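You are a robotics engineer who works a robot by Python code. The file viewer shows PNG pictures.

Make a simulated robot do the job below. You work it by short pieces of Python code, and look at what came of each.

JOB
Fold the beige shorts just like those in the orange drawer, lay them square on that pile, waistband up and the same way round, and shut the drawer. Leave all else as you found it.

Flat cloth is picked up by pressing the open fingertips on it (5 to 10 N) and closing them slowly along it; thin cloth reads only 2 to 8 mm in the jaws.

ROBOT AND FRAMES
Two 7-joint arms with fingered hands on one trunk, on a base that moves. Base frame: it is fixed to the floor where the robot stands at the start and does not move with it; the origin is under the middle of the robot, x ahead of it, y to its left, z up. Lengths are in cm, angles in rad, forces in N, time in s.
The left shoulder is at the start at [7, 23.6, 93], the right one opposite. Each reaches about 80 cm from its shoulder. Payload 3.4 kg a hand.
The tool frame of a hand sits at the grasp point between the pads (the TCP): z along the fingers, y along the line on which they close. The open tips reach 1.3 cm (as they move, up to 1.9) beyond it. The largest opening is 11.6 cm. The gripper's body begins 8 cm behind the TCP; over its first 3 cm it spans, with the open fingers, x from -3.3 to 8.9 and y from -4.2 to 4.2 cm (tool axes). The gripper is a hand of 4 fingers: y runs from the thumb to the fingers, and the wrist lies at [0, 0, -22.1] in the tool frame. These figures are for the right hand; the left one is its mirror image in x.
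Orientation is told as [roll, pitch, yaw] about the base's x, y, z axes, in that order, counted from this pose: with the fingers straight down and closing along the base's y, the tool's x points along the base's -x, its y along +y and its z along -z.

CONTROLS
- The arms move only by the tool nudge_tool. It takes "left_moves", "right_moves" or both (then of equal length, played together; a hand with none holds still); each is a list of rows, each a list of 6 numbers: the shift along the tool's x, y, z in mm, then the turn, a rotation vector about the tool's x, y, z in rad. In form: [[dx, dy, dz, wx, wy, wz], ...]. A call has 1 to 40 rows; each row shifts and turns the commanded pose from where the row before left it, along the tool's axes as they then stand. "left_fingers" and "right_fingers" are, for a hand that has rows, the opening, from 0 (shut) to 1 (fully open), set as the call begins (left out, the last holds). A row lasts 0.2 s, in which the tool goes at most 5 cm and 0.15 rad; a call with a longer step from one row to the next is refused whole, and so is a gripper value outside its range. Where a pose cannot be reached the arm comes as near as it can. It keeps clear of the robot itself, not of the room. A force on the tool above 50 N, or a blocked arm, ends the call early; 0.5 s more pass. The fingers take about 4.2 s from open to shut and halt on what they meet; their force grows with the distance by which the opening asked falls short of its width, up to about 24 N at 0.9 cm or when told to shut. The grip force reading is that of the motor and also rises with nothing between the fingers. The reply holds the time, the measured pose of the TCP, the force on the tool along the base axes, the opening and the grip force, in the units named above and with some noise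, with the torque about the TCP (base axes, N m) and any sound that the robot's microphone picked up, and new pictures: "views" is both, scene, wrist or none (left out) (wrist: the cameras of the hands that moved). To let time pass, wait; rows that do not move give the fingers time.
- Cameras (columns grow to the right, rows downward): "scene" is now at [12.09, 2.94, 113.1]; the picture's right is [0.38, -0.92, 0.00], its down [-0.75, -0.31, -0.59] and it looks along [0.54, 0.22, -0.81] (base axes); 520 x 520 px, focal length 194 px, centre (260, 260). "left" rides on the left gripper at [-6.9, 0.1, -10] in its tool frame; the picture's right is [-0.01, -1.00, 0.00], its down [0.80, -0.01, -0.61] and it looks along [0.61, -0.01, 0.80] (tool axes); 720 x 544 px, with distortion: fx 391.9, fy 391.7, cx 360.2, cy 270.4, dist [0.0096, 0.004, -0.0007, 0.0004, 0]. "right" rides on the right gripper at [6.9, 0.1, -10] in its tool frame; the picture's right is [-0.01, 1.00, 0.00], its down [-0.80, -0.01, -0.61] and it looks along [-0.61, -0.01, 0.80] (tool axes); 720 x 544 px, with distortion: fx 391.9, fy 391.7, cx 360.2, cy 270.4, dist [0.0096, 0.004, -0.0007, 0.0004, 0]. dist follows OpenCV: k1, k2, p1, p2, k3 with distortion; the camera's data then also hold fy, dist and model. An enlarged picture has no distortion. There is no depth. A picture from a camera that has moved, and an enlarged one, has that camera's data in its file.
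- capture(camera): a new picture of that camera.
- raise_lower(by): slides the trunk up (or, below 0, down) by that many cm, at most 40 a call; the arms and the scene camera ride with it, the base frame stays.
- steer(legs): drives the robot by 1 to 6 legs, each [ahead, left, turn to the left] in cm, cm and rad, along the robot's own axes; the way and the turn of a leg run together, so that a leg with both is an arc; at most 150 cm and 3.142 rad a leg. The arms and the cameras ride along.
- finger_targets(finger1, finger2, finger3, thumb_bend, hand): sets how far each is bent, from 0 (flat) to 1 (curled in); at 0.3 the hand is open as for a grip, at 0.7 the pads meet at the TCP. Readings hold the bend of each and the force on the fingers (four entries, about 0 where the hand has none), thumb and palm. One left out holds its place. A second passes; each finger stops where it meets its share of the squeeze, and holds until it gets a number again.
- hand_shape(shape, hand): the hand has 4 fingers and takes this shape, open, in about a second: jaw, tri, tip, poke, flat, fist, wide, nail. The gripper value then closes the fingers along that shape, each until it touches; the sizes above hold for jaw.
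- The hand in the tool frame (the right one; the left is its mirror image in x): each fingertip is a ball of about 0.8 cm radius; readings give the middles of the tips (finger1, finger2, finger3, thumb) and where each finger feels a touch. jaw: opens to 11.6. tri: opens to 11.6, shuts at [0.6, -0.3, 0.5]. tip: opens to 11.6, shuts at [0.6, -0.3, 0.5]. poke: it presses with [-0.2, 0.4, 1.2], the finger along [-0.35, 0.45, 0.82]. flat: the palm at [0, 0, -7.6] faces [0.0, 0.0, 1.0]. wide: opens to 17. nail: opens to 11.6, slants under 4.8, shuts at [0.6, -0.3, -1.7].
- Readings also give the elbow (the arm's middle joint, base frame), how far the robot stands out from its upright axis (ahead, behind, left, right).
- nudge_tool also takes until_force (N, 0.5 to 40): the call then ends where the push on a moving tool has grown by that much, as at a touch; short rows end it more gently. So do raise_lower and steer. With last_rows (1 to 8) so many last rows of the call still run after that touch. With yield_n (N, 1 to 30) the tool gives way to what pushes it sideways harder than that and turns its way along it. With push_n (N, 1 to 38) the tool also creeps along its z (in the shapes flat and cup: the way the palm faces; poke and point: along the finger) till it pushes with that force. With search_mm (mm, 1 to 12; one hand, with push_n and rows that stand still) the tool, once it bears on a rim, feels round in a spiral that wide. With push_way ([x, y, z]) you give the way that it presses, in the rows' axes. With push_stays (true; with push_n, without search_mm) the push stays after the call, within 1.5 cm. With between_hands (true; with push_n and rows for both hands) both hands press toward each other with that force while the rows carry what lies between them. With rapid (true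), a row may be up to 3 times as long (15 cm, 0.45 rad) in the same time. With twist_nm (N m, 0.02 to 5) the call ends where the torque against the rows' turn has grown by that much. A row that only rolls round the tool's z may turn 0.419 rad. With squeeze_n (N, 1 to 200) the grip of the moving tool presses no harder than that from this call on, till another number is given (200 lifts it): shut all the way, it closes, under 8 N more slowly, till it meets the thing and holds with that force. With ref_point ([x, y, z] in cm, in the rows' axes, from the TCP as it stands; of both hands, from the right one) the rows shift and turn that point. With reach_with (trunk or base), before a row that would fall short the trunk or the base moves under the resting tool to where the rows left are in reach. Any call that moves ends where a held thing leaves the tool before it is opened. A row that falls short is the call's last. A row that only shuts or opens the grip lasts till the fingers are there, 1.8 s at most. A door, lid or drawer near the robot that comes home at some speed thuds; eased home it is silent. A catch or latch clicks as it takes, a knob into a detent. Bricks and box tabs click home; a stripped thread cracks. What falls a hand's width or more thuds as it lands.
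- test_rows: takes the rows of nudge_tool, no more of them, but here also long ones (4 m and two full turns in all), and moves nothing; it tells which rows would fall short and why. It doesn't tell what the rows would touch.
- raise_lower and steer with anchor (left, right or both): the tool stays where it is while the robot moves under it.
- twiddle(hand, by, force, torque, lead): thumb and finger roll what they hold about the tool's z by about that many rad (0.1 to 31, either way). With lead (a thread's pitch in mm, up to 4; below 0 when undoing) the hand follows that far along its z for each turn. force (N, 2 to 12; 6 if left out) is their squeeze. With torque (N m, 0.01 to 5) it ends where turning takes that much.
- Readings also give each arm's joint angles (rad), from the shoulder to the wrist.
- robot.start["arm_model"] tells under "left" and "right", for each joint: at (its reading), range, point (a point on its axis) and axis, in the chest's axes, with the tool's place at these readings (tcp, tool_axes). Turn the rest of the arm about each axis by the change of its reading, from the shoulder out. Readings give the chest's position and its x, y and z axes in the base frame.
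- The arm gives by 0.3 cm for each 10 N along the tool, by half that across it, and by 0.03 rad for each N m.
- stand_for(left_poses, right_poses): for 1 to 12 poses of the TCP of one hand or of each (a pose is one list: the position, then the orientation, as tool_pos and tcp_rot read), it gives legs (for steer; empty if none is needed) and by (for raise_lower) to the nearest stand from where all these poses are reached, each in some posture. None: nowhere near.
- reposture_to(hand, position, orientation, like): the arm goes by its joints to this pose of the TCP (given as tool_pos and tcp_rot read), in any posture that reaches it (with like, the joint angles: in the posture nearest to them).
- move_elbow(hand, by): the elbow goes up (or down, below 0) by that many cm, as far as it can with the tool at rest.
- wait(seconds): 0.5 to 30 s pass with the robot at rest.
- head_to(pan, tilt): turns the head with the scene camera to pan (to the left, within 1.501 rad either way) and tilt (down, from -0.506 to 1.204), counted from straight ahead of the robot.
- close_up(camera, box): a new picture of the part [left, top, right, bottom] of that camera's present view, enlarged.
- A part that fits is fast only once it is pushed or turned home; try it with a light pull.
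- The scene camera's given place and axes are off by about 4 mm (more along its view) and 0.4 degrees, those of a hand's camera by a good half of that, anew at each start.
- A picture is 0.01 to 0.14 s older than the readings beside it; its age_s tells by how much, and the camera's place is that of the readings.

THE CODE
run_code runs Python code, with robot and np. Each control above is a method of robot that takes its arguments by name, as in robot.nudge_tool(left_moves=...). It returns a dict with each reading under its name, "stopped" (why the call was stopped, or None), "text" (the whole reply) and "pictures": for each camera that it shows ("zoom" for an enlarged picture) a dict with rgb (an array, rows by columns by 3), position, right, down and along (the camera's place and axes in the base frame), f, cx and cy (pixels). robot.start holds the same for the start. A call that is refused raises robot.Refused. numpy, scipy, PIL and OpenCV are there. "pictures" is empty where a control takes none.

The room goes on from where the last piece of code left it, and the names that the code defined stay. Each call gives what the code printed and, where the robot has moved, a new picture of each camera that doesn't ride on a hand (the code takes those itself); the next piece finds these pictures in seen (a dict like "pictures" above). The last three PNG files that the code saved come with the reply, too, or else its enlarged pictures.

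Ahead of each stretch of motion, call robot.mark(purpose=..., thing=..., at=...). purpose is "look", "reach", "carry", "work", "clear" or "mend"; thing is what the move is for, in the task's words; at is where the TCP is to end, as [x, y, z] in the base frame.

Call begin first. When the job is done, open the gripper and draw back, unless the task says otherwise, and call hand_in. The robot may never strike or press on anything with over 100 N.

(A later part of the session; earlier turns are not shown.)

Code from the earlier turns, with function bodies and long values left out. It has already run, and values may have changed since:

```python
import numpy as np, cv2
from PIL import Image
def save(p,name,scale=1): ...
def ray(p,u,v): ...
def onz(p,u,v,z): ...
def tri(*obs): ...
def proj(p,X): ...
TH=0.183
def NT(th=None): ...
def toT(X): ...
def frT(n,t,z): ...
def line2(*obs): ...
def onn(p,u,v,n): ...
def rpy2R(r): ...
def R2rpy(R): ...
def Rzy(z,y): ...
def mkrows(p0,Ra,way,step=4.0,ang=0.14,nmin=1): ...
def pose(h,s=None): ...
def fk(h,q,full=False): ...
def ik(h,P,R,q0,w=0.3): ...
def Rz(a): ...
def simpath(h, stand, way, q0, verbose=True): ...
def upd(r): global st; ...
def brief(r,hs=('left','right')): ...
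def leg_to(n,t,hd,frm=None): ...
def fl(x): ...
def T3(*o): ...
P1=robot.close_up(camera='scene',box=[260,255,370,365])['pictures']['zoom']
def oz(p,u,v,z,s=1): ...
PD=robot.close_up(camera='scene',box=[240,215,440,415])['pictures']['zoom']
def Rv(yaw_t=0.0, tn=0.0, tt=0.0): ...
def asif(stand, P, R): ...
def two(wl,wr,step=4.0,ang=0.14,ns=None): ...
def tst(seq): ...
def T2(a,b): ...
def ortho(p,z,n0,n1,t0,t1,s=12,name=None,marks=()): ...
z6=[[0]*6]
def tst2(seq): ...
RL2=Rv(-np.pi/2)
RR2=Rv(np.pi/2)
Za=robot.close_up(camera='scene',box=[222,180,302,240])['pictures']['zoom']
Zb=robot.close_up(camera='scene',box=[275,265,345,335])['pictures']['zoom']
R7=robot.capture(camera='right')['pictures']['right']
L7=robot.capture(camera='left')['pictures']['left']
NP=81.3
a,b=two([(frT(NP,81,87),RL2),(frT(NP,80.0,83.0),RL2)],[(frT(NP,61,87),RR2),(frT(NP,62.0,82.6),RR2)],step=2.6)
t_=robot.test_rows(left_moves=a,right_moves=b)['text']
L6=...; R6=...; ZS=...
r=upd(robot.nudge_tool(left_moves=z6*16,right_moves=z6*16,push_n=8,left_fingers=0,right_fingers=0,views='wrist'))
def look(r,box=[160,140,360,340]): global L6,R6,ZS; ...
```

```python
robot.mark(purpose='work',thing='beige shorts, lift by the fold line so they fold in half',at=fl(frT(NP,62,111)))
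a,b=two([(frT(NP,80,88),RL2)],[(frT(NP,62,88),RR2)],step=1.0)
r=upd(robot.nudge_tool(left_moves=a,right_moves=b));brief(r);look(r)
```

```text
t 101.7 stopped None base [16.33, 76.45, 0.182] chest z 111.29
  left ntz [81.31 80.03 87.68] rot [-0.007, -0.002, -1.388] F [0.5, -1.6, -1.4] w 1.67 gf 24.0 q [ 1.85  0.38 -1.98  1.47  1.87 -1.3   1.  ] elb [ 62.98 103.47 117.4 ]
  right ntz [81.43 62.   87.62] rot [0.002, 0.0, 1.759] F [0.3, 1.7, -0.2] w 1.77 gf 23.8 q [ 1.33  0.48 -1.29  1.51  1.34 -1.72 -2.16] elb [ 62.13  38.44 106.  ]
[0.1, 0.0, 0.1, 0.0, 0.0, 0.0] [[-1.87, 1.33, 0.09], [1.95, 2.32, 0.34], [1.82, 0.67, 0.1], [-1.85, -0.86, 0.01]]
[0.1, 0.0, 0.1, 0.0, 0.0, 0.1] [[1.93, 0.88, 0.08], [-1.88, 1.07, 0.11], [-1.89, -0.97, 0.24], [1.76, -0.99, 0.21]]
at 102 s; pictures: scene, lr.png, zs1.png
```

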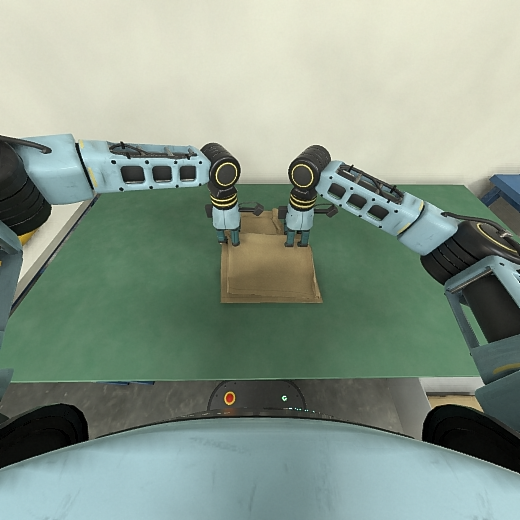

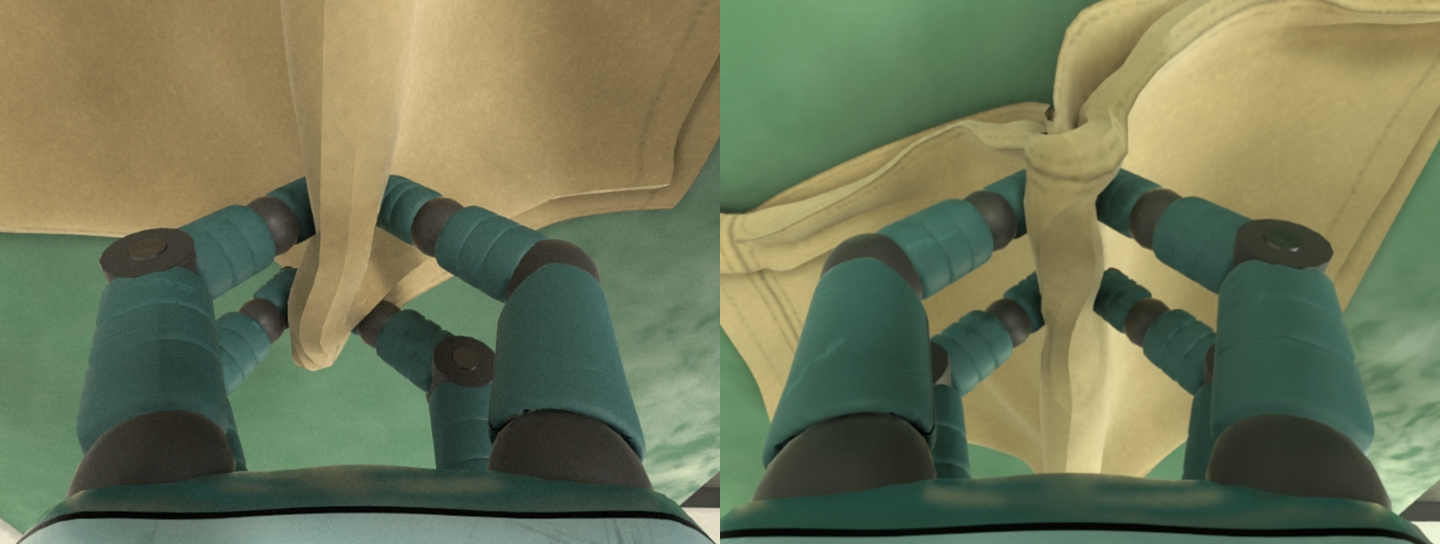

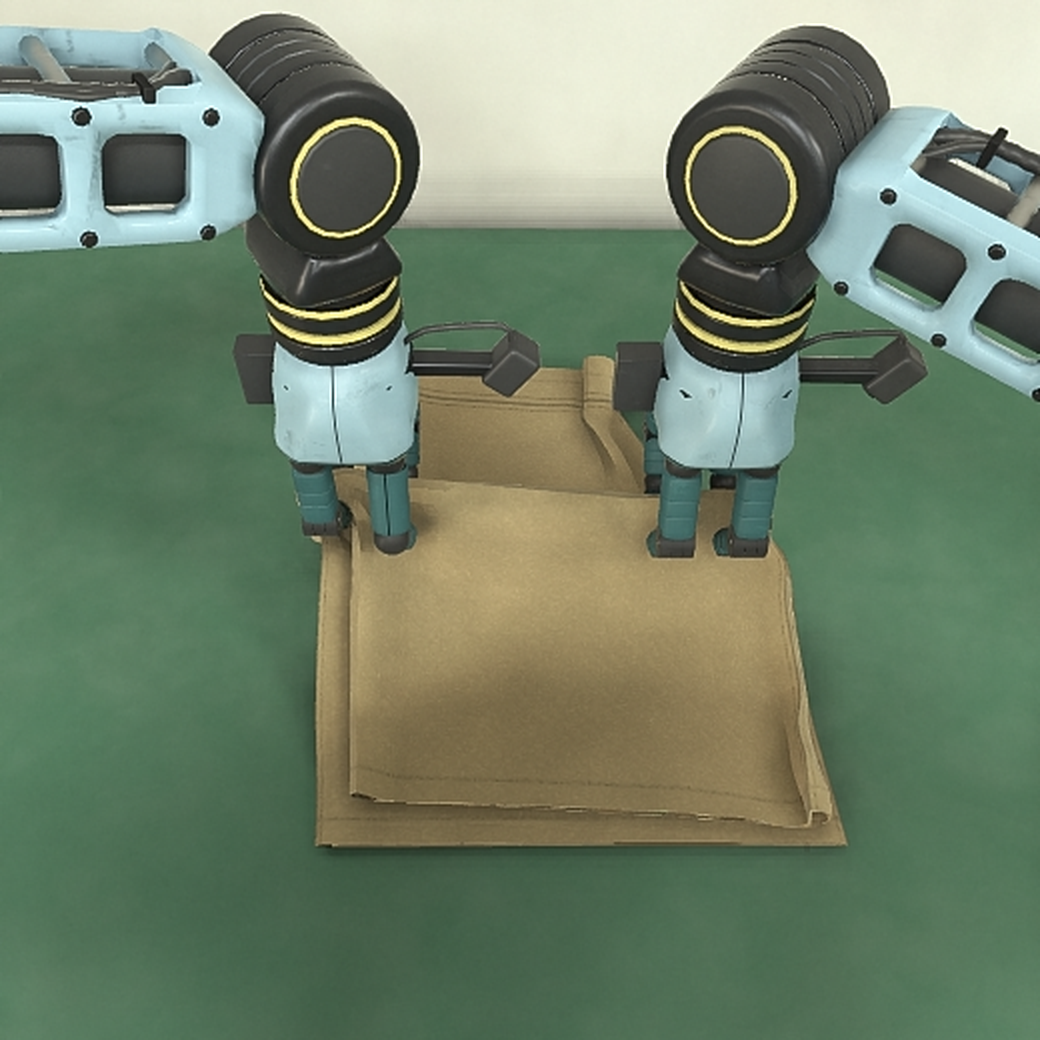

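```python
r=upd(robot.raise_lower(by=21));brief(r);look(r,[160,160,360,360])
```

```text
t 105.0 stopped None base [16.33, 76.45, 0.182] chest z 132.35
  left ntz [ 81.4   80.05 108.61] rot [-0.007, -0.002, -1.388] F [0.2, -1.8, -2.0] w 1.67 gf 24.5 q [ 1.86  0.37 -2.    1.47  1.89 -1.28  1.  ] elb [ 62.96 103.37 138.7 ]
  right ntz [ 81.43  62.02 108.62] rot [0.002, 0.0, 1.759] F [-0.3, 1.5, -0.7] w 1.77 gf 23.9 q [ 1.33  0.48 -1.29  1.52  1.35 -1.72 -2.16] elb [ 62.13  38.44 127.1 ]
[0.0, 0.1, 0.0, 0.0, 0.0, 0.1] [[-1.87, 1.33, 0.09], [1.95, 2.32, 0.34], [1.82, 0.67, 0.1], [-1.87, -0.95, 0.05]]
[0.0, 0.0, 0.0, 0.0, 0.1, 0.0] [[1.93, 0.88, 0.08], [-1.88, 1.07, 0.11], [-1.89, -0.97, 0.24], [1.76, -0.99, 0.21]]
at 106 s; pictures: scene, lr.png, zs1.png
```

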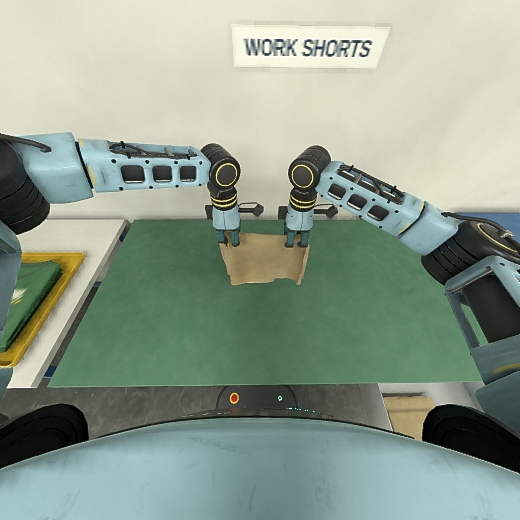

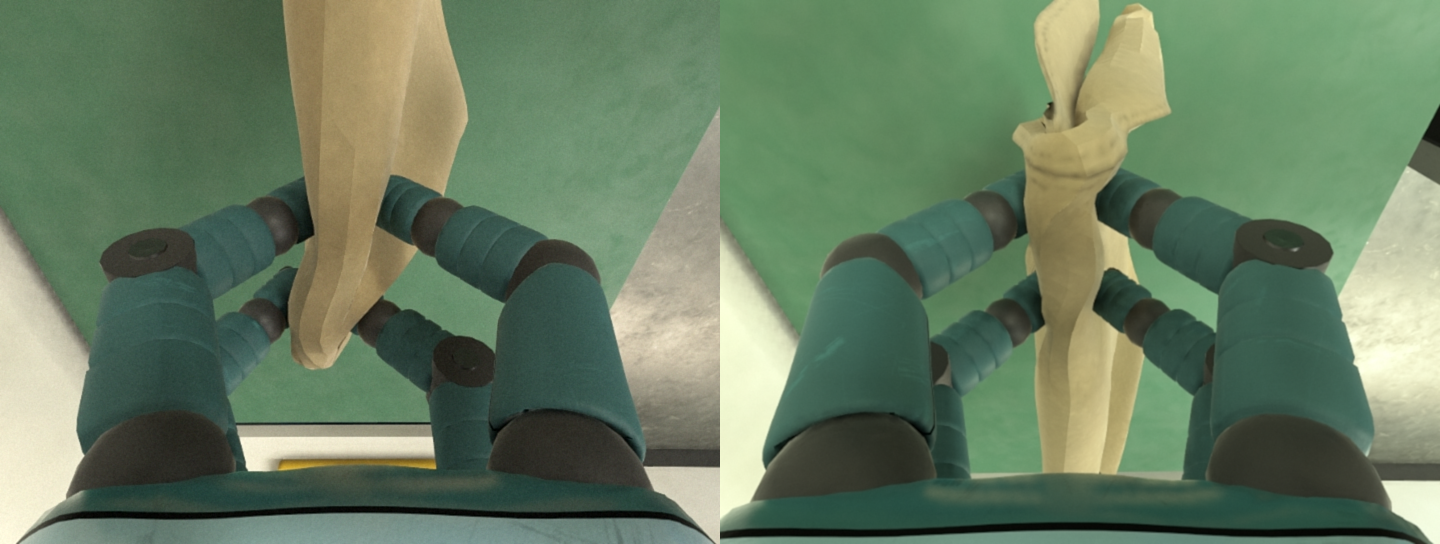

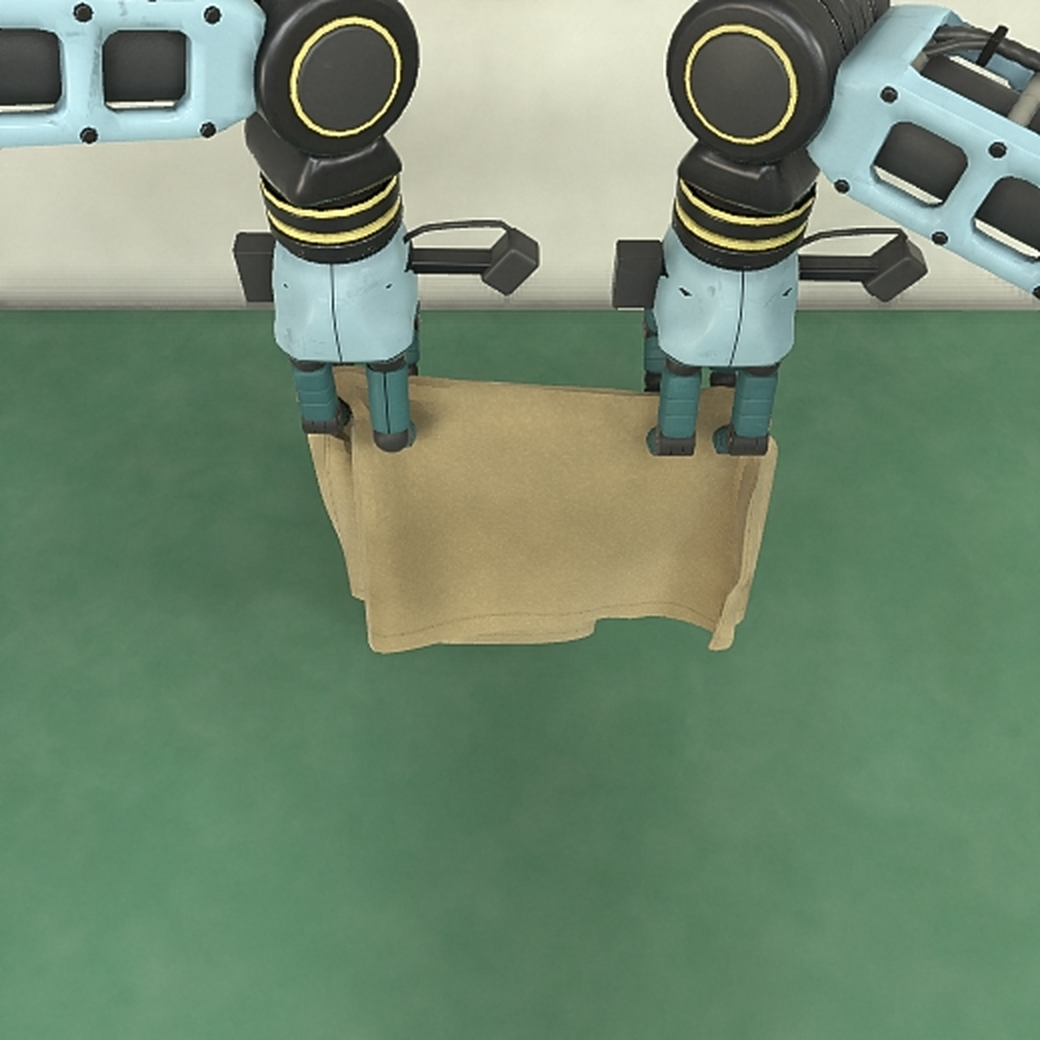

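```python
print('bottom',[onn(ZS,u/2,v/2,81.4) for u,v in [(540,640),(590,635),(500,614)]],'left',onn(ZS,308/2,440/2,81.4))
robot.mark(purpose='carry',thing='folded beige shorts to the pile in the orange drawer',at=fl(frT(19.7,2,62.8)))
r=upd(robot.steer(legs=[leg_to(-11,12.3,TH+0.005)]));brief(r);look(r,[160,180,360,380])
```

```text
bottom [array([81.4 , 70.58, 82.34]), array([81.4 , 66.7 , 83.13]), array([81.4 , 73.66, 86.4 ])] left [ 81.4   84.63 106.76]
t 110.2 stopped None base [-12.07, 10.16, 0.197] chest z 132.35
  left ntz [ 40.91  20.65 108.56] rot [-0.009, -0.002, -1.375] F [0.1, -2.1, -1.0] w 1.67 gf 23.6 q [ 1.86  0.37 -2.    1.47  1.89 -1.29  1.  ] elb [ 22.1   43.61 138.7 ]
  right ntz [ 41.17   2.59 108.58] rot [0.004, -0.002, 1.77] F [-0.2, 1.2, -1.4] w 1.77 gf 23.6 q [ 1.33  0.48 -1.29  1.52  1.35 -1.72 -2.16] elb [ 21.98 -21.36 127.1 ]
[0.1, 0.0, 0.0, 0.0, 0.0, 0.1] [[-1.87, 1.33, 0.09], [1.95, 2.32, 0.34], [1.82, 0.67, 0.1], [-1.87, -0.95, 0.05]]
[0.0, 0.0, 0.1, 0.0, 0.1, 0.1] [[1.93, 0.88, 0.08], [-1.88, 1.07, 0.11], [-1.89, -0.97, 0.24], [1.76, -0.99, 0.21]]
at 111 s; pictures: scene, lr.png, zs1.png
```

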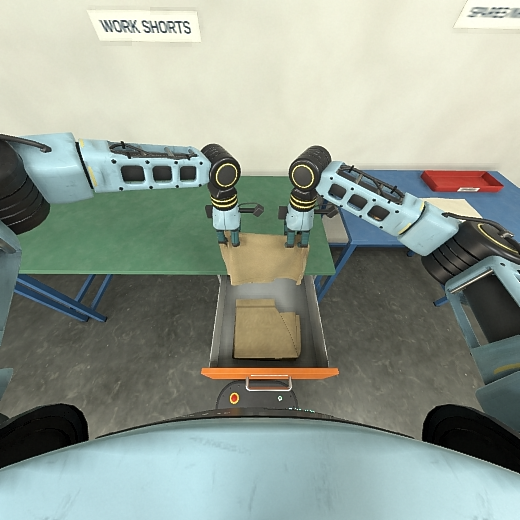

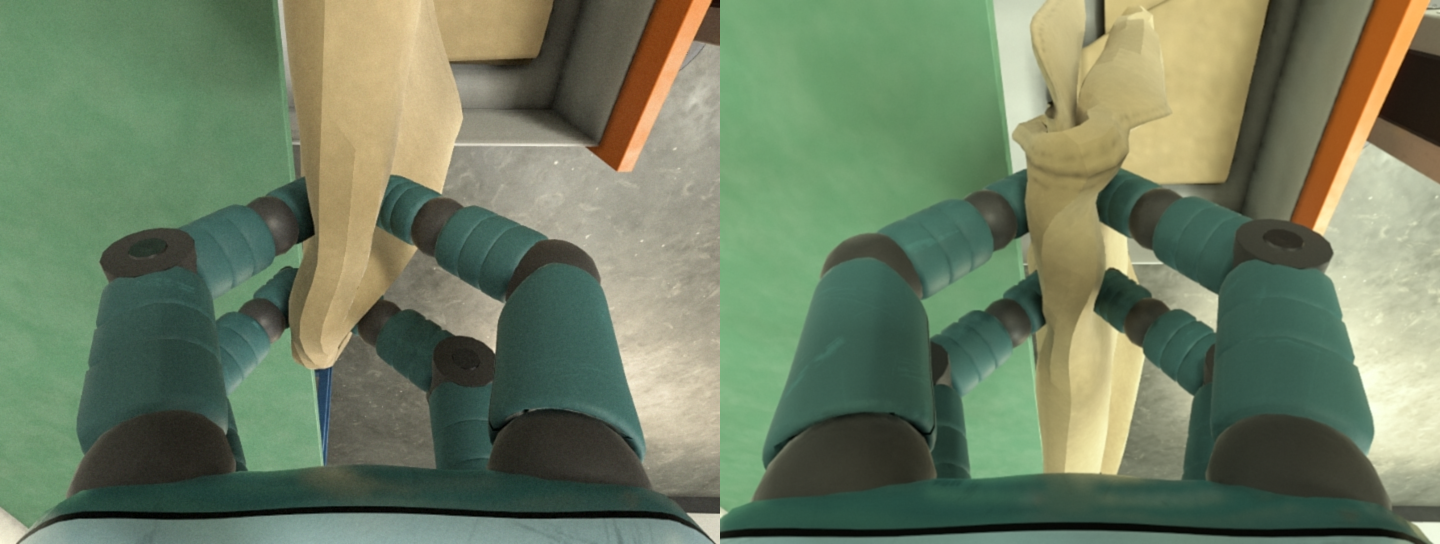

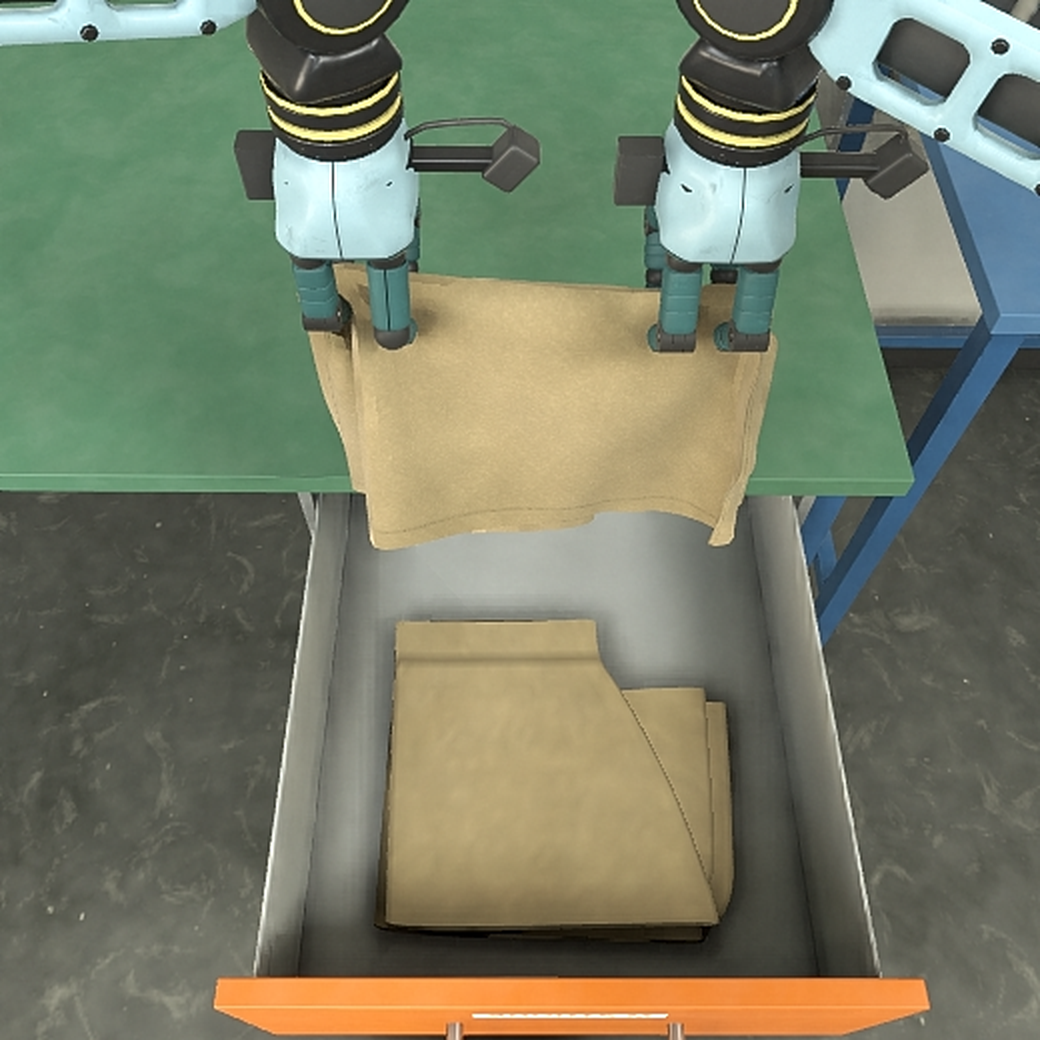

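```python
PF=robot.close_up(camera='scene',box=[195,265,345,415])['pictures']['zoom']; save(PF,'p1.png',2)
ZP=ZS
for nm,a_,b_ in [('waist L',(97,226),(397,623)),('waist R',(503,188),(595,620)),('fold R',(950,740),(719,922)),('fold L',(228,820),(387,922)),('hem R',(768,296),(704,688)),('hem2 R',(818,321),(724,703))]:
    print(nm,T2((P1,*a_),(ZP,*b_)),oz(ZP,*b_,60.8,2))
print('front',T2((PD,107,689),(ZP,217,979)),T2((PD,988,592),(ZP,924,980)))
print('wall R top',T2((PD,890,598),(ZP,880,978)),[oz(ZP,u,v,76,2) for u,v in [(880,978),(795,500),(254,976),(318,495)]])
print('floor',[oz(ZP,u,v,58,2) for u,v in [(299,976),(343,570),(819,976),(762,580)]])
print('table edge',oz(ZP,10,475,80.1,2),oz(ZP,912,479,80.1,2))
print('hand cams',oz(R6,507,181,60.8),oz(L6,537,57,60.8))
print(T3((R6,507,181),(P1,114,410)),T3((L6,537,57),(P1,114,410)))
_=ortho(PF,60.8,5,55,-18,36,s=16,name='o1.png')
```

```text
waist L (array([42.83, 24.57, 61.19]), [0.05, 0.05]) [43.05 24.66 60.8 ]
waist R (array([43.81,  5.35, 60.18]), [0.0, 0.0]) [43.54  5.4  60.8 ]
fold R (array([17.01, -3.92, 60.64]), [0.01, 0.01]) [17.   -3.89 60.8 ]
fold L (array([16.64, 23.3 , 61.15]), [0.06, 0.06]) [16.75 23.38 60.8 ]
hem R (array([37.01, -4.75, 60.03]), [0.09, 0.09]) [36.8  -4.56 60.8 ]
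hem2 R (array([35.61, -6.5 , 59.94]), [0.1, 0.1]) [35.39 -6.28 60.8 ]
front (array([10.56, 31.96, 77.98]), [0.13, 0.13]) (array([ 11.11, -14.12,  77.01]), [0.03, 0.03])
wall R top (array([ 12.11, -12.33,  72.99]), [0.46, 0.46]) [array([ 11.34, -11.56,  76.  ]), array([ 48.22, -11.39,  76.  ]), array([11.08, 30.13, 76.  ]), array([48.35, 30.53, 76.  ])]
floor [array([13.1 , 30.62, 58.  ]), array([50.11, 31.1 , 58.  ]), array([ 13.49, -12.19,  58.  ]), array([ 49.36, -12.16,  58.  ])]
table edge [47.62 55.82 80.1 ] [ 47.91 -20.28  80.1 ]
hand cams [17.63 21.78 60.8 ] [17.32 22.23 60.8 ]
(array([17.08, 22.77, 59.07]), [0.25, 0.25]) (array([16.95, 22.72, 59.6 ]), [0.34, 0.34])
at 113 s; pictures: p1.png, o1.png
```

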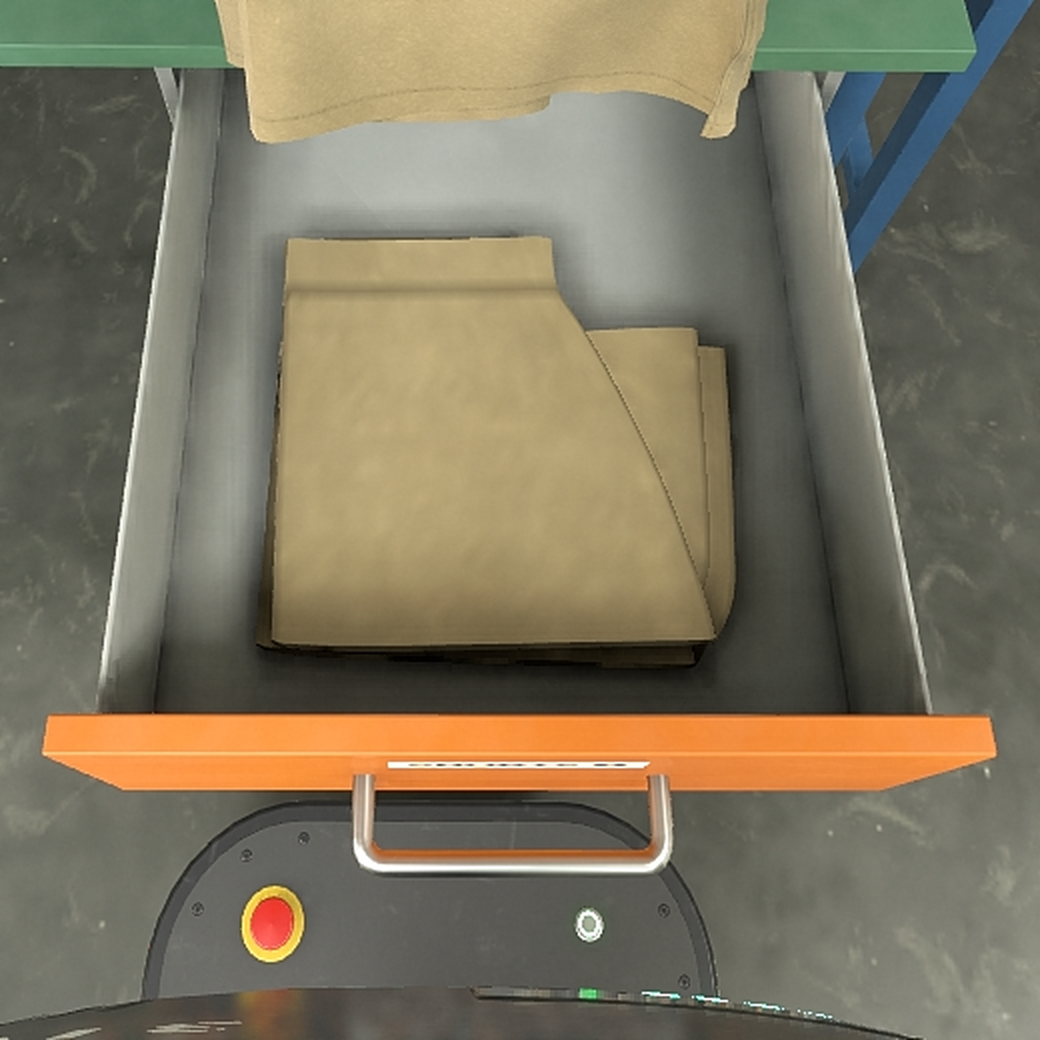

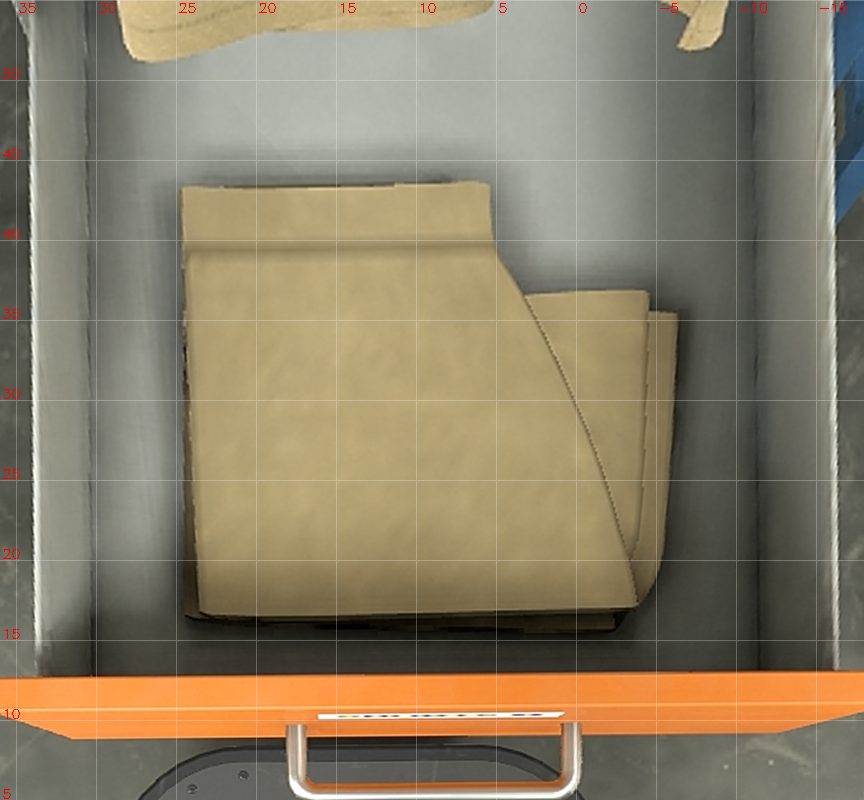

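```python
print('R flange',T3((R6,420,8),(ZS,360,271.5)),'L corner',T3((L6,463,115),(ZS,187.5,273)))
r=upd(robot.raise_lower(by=-22));brief(r);look(r,[160,180,360,380])
```

```text
R flange (array([37.32, -2.15, 87.87]), [0.42, 0.42]) L corner (array([34.21, 21.54, 92.82]), [0.7, 0.7])
t 116.0 stopped None base [-12.07, 10.16, 0.195] chest z 110.37
  left ntz [40.74 20.56 86.63] rot [-0.007, 0.0, -1.375] F [-0.2, -1.5, -1.1] w 1.67 gf 24.2 q [ 1.85  0.37 -2.    1.48  1.88 -1.29  1.  ] elb [ 22.1   43.61 116.7 ]
  right ntz [40.99  2.52 86.66] rot [0.002, -0.002, 1.77] F [-0.1, 1.8, -0.5] w 1.77 gf 23.7 q [ 1.33  0.48 -1.29  1.52  1.35 -1.72 -2.16] elb [ 22.   -21.26 105.1 ]
[0.1, 0.0, 0.0, 0.1, 0.0, 0.1] [[-1.87, 1.33, 0.09], [1.95, 2.32, 0.34], [1.82, 0.67, 0.1], [-1.87, -0.95, 0.05]]
[0.0, 0.0, 0.0, 0.0, 0.0, 0.0] [[1.93, 0.88, 0.08], [-1.88, 1.07, 0.11], [-1.89, -0.97, 0.24], [1.76, -0.99, 0.21]]
at 116 s; pictures: scene, lr.png, zs1.png
```

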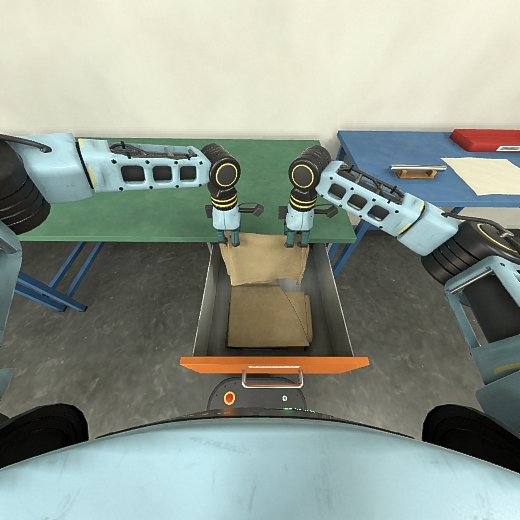

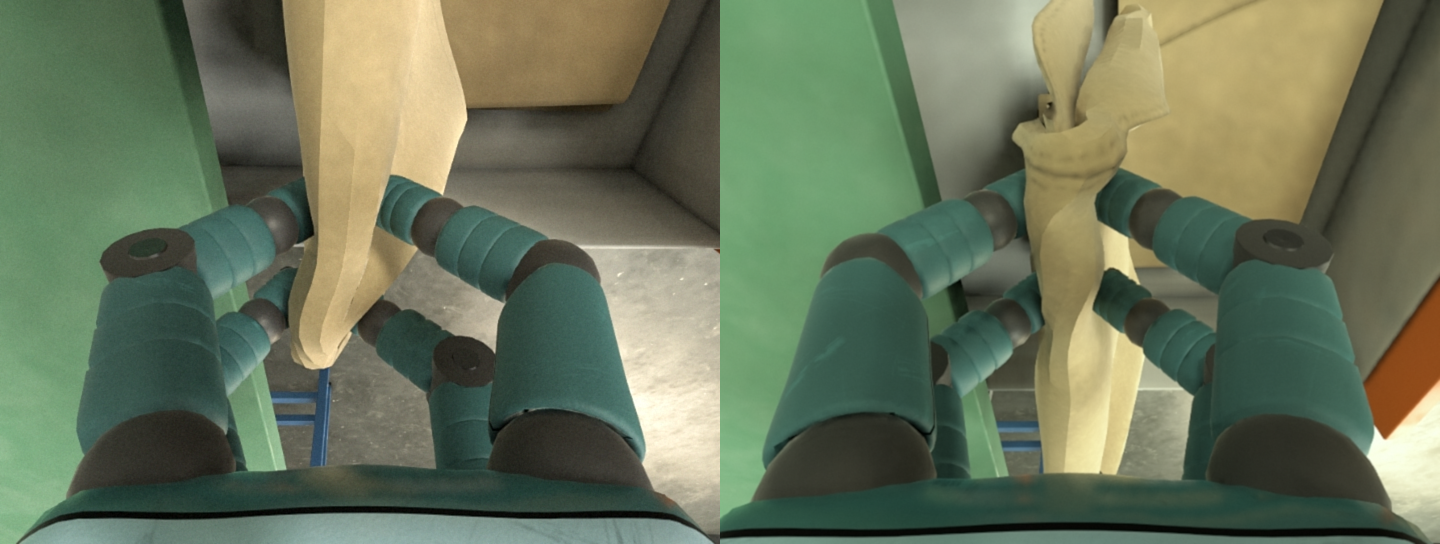

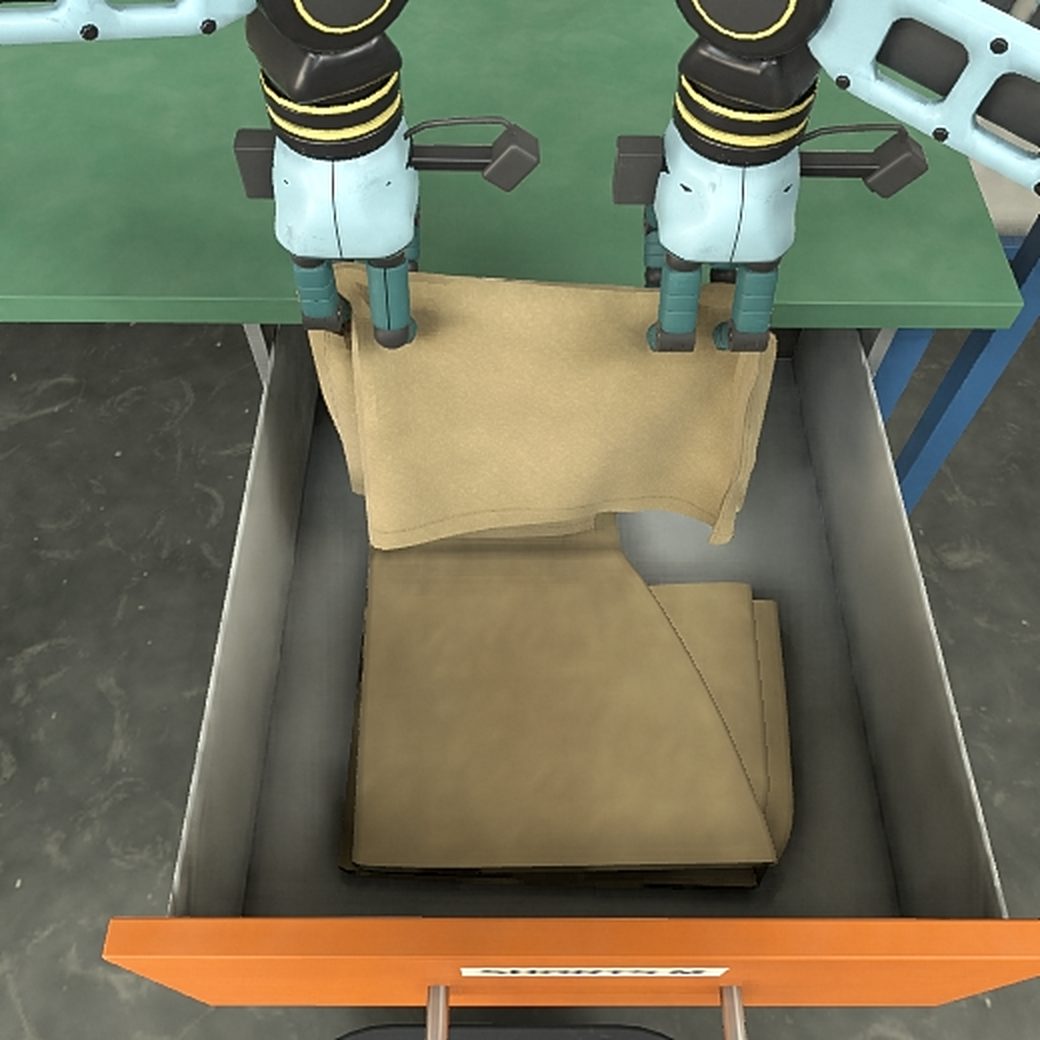

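```python
TL,TR=19.6,1.6
def hands(n,z,tn,dl=0.35):
    return (frT(n-dl,TL,z),Rv(-np.pi/2+0.012,tn)),(frT(n+dl,TR,z),Rv(np.pi/2+0.012,tn))
path=[(44.3,85.2,0.42),(44.2,81.5,0.45),(41,79.8,0.45),(36,78,0.45),(31,75,0.42),(26,70.7,0.36),(22.2,66.3,0.25),(20.2,63.6,0.14)]
W=[hands(*p_) for p_ in path]
a,b=two([w[0] for w in W],[w[1] for w in W],step=2,ang=0.1);print(len(a));print(robot.test_rows(left_moves=a,right_moves=b)['text'].split('left fingertips')[0])
a,b=two([w[0] for w in W[:2]],[w[1] for w in W[:2]],step=1.2,ang=0.07)
r=upd(robot.nudge_tool(left_moves=a,right_moves=b));brief(r);look(r,[170,180,360,370])
```

```text
24
every row is in reach

t 118.8 stopped None base [-12.07, 10.16, 0.195] chest z 110.38
  left ntz [43.85 19.61 81.5 ] rot [0.449, -0.003, -1.381] F [1.1, -1.3, -1.9] w 1.5 gf 24.4 q [ 1.87  0.36 -2.19  1.74  1.26 -0.94  1.52] elb [ 22.2   43.59 116.5 ]
  right ntz [44.59  1.55 81.49] rot [-0.447, 0.002, 1.763] F [0.7, 0.5, -1.7] w 1.67 gf 24.0 q [ 1.21  0.63 -1.41  1.78  0.86 -1.39 -1.97] elb [ 19.5  -24.86 102.4 ]
[0.1, 0.0, 0.0, 0.1, 0.0, 0.0] [[-1.93, 1.29, 0.19], [1.93, 2.34, 0.54], [1.94, 0.69, 0.14], [-1.91, -0.68, -0.06]]
[0.0, 0.1, 0.1, 0.0, 0.0, 0.0] [[1.89, 0.77, 0.12], [-1.89, 0.89, 0.07], [-1.91, -1.07, 0.21], [1.79, -1.19, 0.34]]
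at 119 s; pictures: scene, lr.png, zs1.png
```

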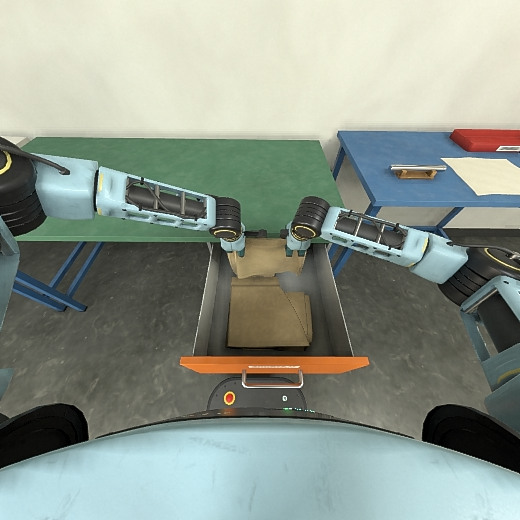

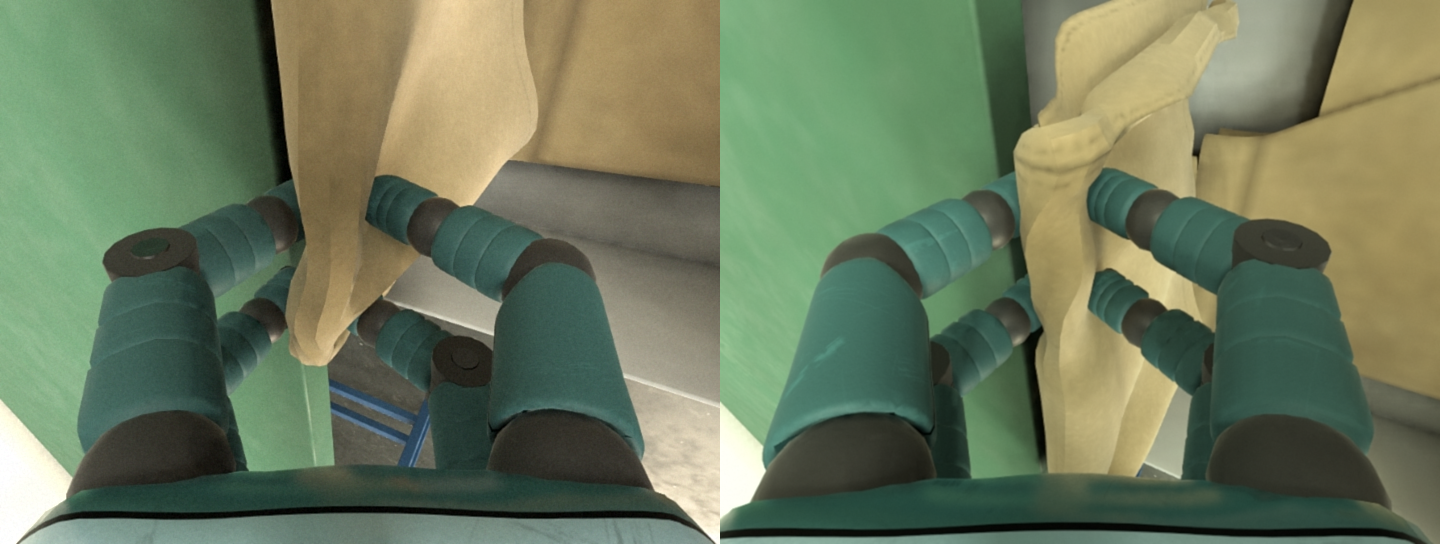

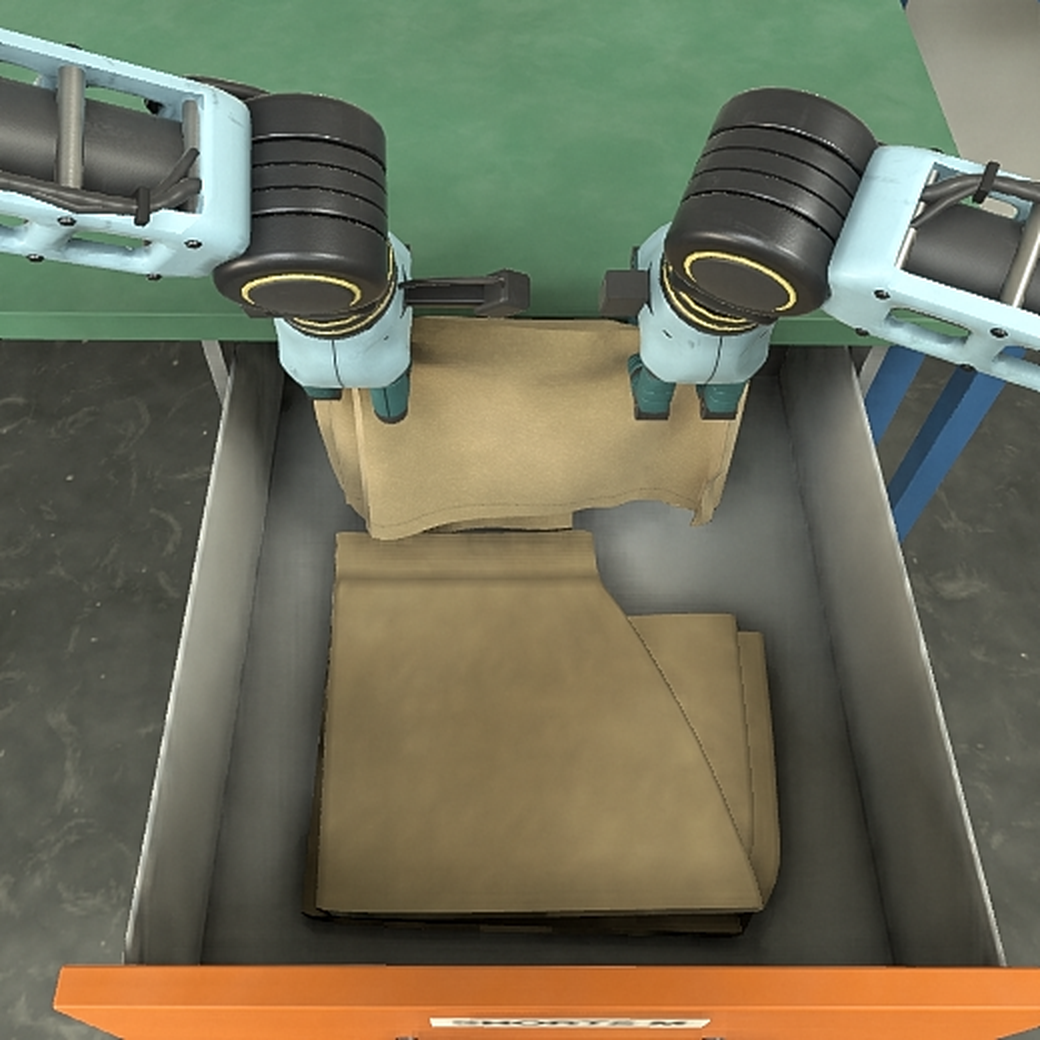

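```python
path=[(41,79.3,0.45),(36.5,77.0,0.45),(31.5,74.0,0.42)]
W=[hands(*p_) for p_ in path]
a,b=two([w[0] for w in W],[w[1] for w in W],step=1.3,ang=0.07)
r=upd(robot.nudge_tool(left_moves=a,right_moves=b));brief(r);look(r,[170,190,360,380])
```

```text
t 122.4 stopped None base [-12.07, 10.16, 0.197] chest z 110.41
  left ntz [31.24 19.54 74.  ] rot [0.422, -0.007, -1.37] F [1.3, -1.3, -1.6] w 1.5 gf 24.2 q [ 1.71  0.38 -2.25  2.08  0.87 -1.08  1.99] elb [ 22.64  44.32 112.1 ]
  right ntz [31.91  1.51 73.97] rot [-0.426, 0.007, 1.77] F [0.8, -0.5, -0.8] w 1.67 gf 23.5 q [ 1.02  0.76 -1.58  2.14  0.59 -1.42 -1.68] elb [ 15.7  -27.82  98.9 ]
[0.0, 0.0, 0.0, 0.0, 0.0, 0.0] [[-1.93, 1.29, 0.19], [1.93, 2.34, 0.54], [1.94, 0.69, 0.14], [-1.91, -0.68, -0.06]]
[0.0, 0.1, 0.0, 0.0, 0.1, 0.1] [[1.89, 0.77, 0.12], [-1.89, 0.89, 0.07], [-1.91, -1.07, 0.21], [1.79, -1.19, 0.34]]
at 122 s; pictures: scene, lr.png, zs1.png
```

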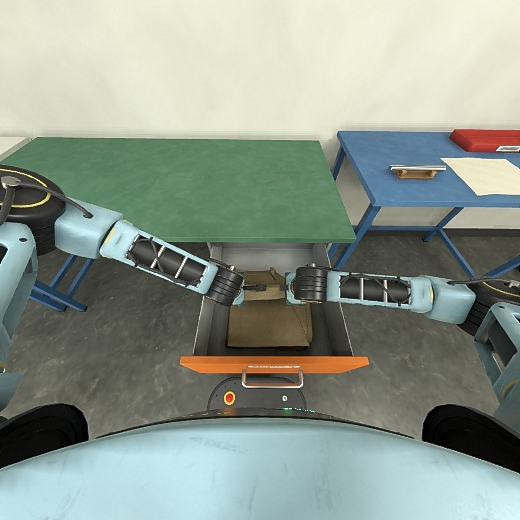

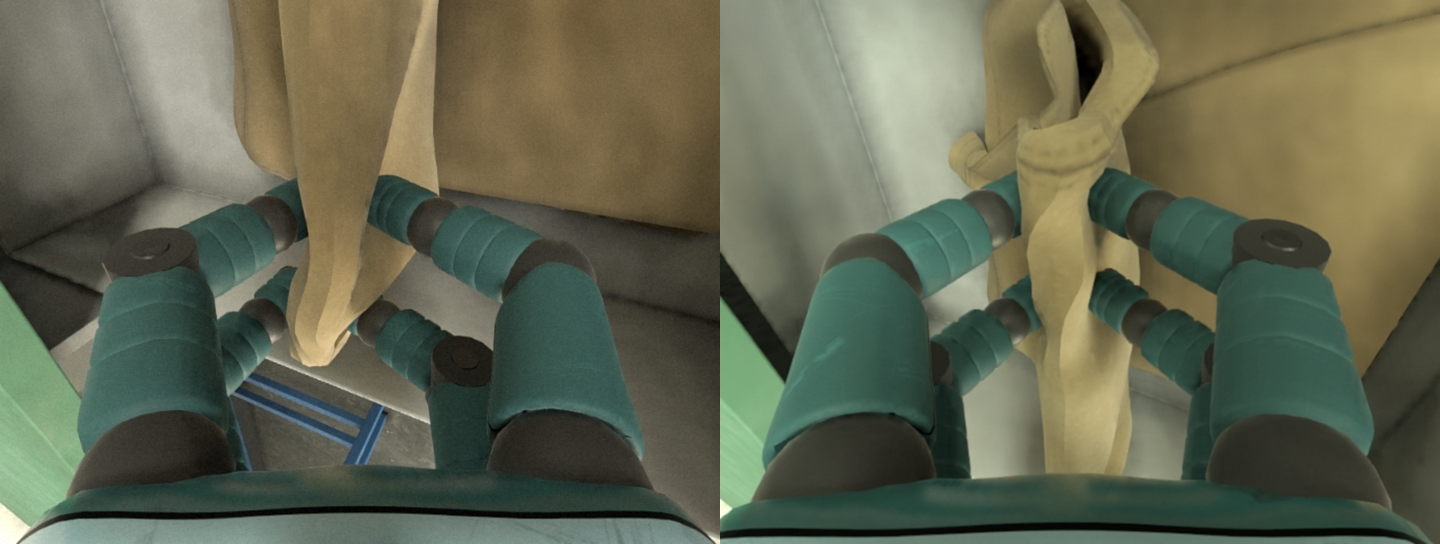

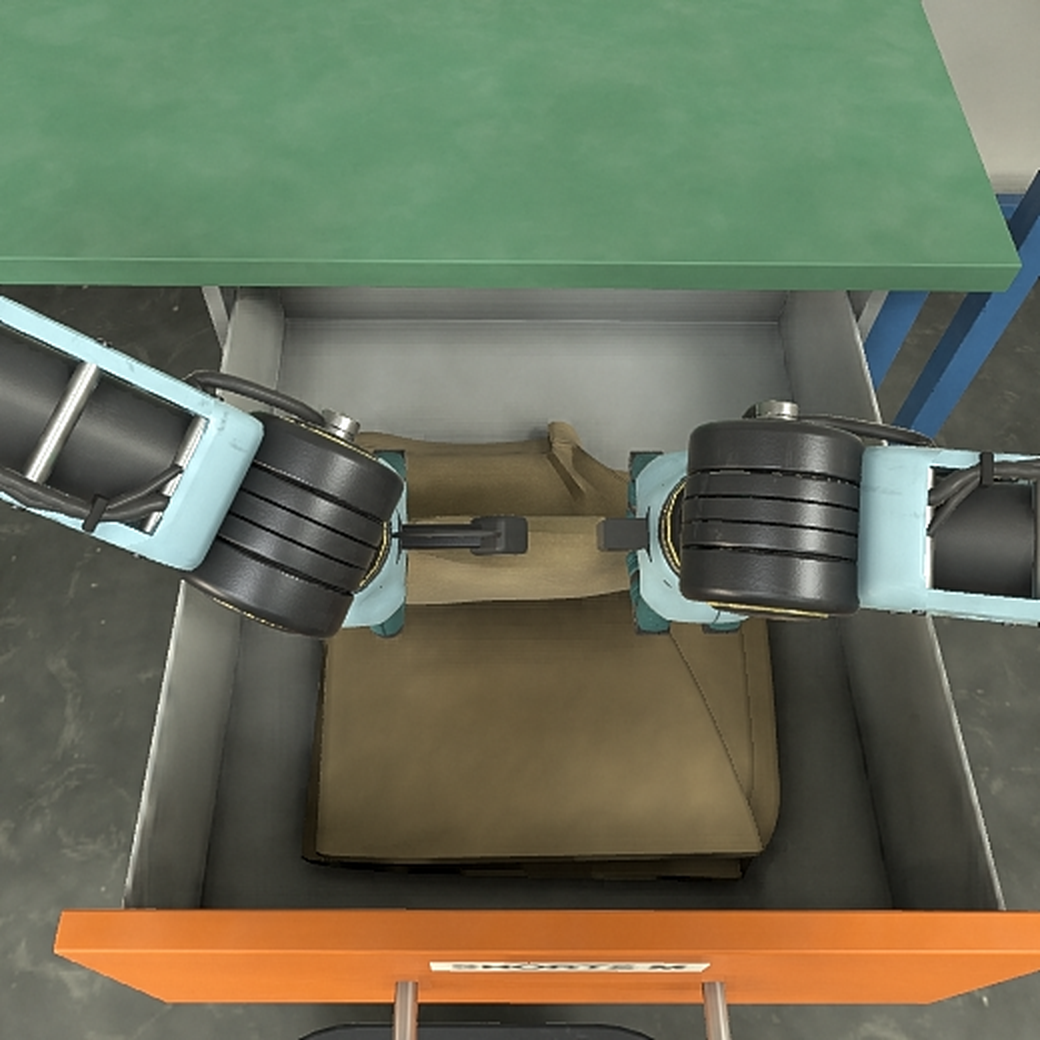

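```python
print(oz(ZS,500,441,61.5,2),oz(ZS,560,424,63,2))
path=[(26.3,70.3,0.34),(22.5,66.4,0.23),(20.7,64.2,0.13)]
W=[hands(*p_) for p_ in path]
a,b=two([w[0] for w in W],[w[1] for w in W],step=1.2,ang=0.05)
r=upd(robot.nudge_tool(left_moves=a,right_moves=b,until_force=8));brief(r);look(r,[180,220,350,390])
_=ortho(ZS,61.5,5,55,-18,36,s=16,name='o1.png')
```

```text
[46.21 12.16 61.5 ] [46.83  7.61 63.  ]
t 129.0 stopped None base [-12.07, 10.16, 0.197] chest z 110.37
  left ntz [20.31 19.58 64.26] rot [0.129, -0.002, -1.379] F [1.3, -0.1, 0.2] w 1.46 gf 24.2 q [ 1.37  0.39 -2.24  2.02  0.87 -1.06  1.93] elb [ 21.64  44.4  103.4 ]
  right ntz [20.96  1.63 64.26] rot [-0.129, -0.002, 1.763] F [1.1, -0.1, -0.1] w 1.63 gf 24.2 q [ 0.83  0.73 -1.68  2.07  0.64 -1.33 -1.64] elb [ 13.36 -27.29  95.1 ]
[0.1, 0.1, 0.1, 0.1, 0.0, 0.0] [[-1.93, 1.29, 0.19], [1.93, 2.34, 0.54], [1.89, 0.58, 0.02], [-1.89, -0.8, 0.0]]
[0.1, 0.0, 0.0, 0.0, 0.0, 0.0] [[1.92, 0.91, 0.1], [-1.95, 1.0, 0.21], [-1.87, -1.0, 0.18], [1.79, -1.19, 0.34]]
at 129 s; pictures: scene, lr.png, zs1.png, o1.png
```

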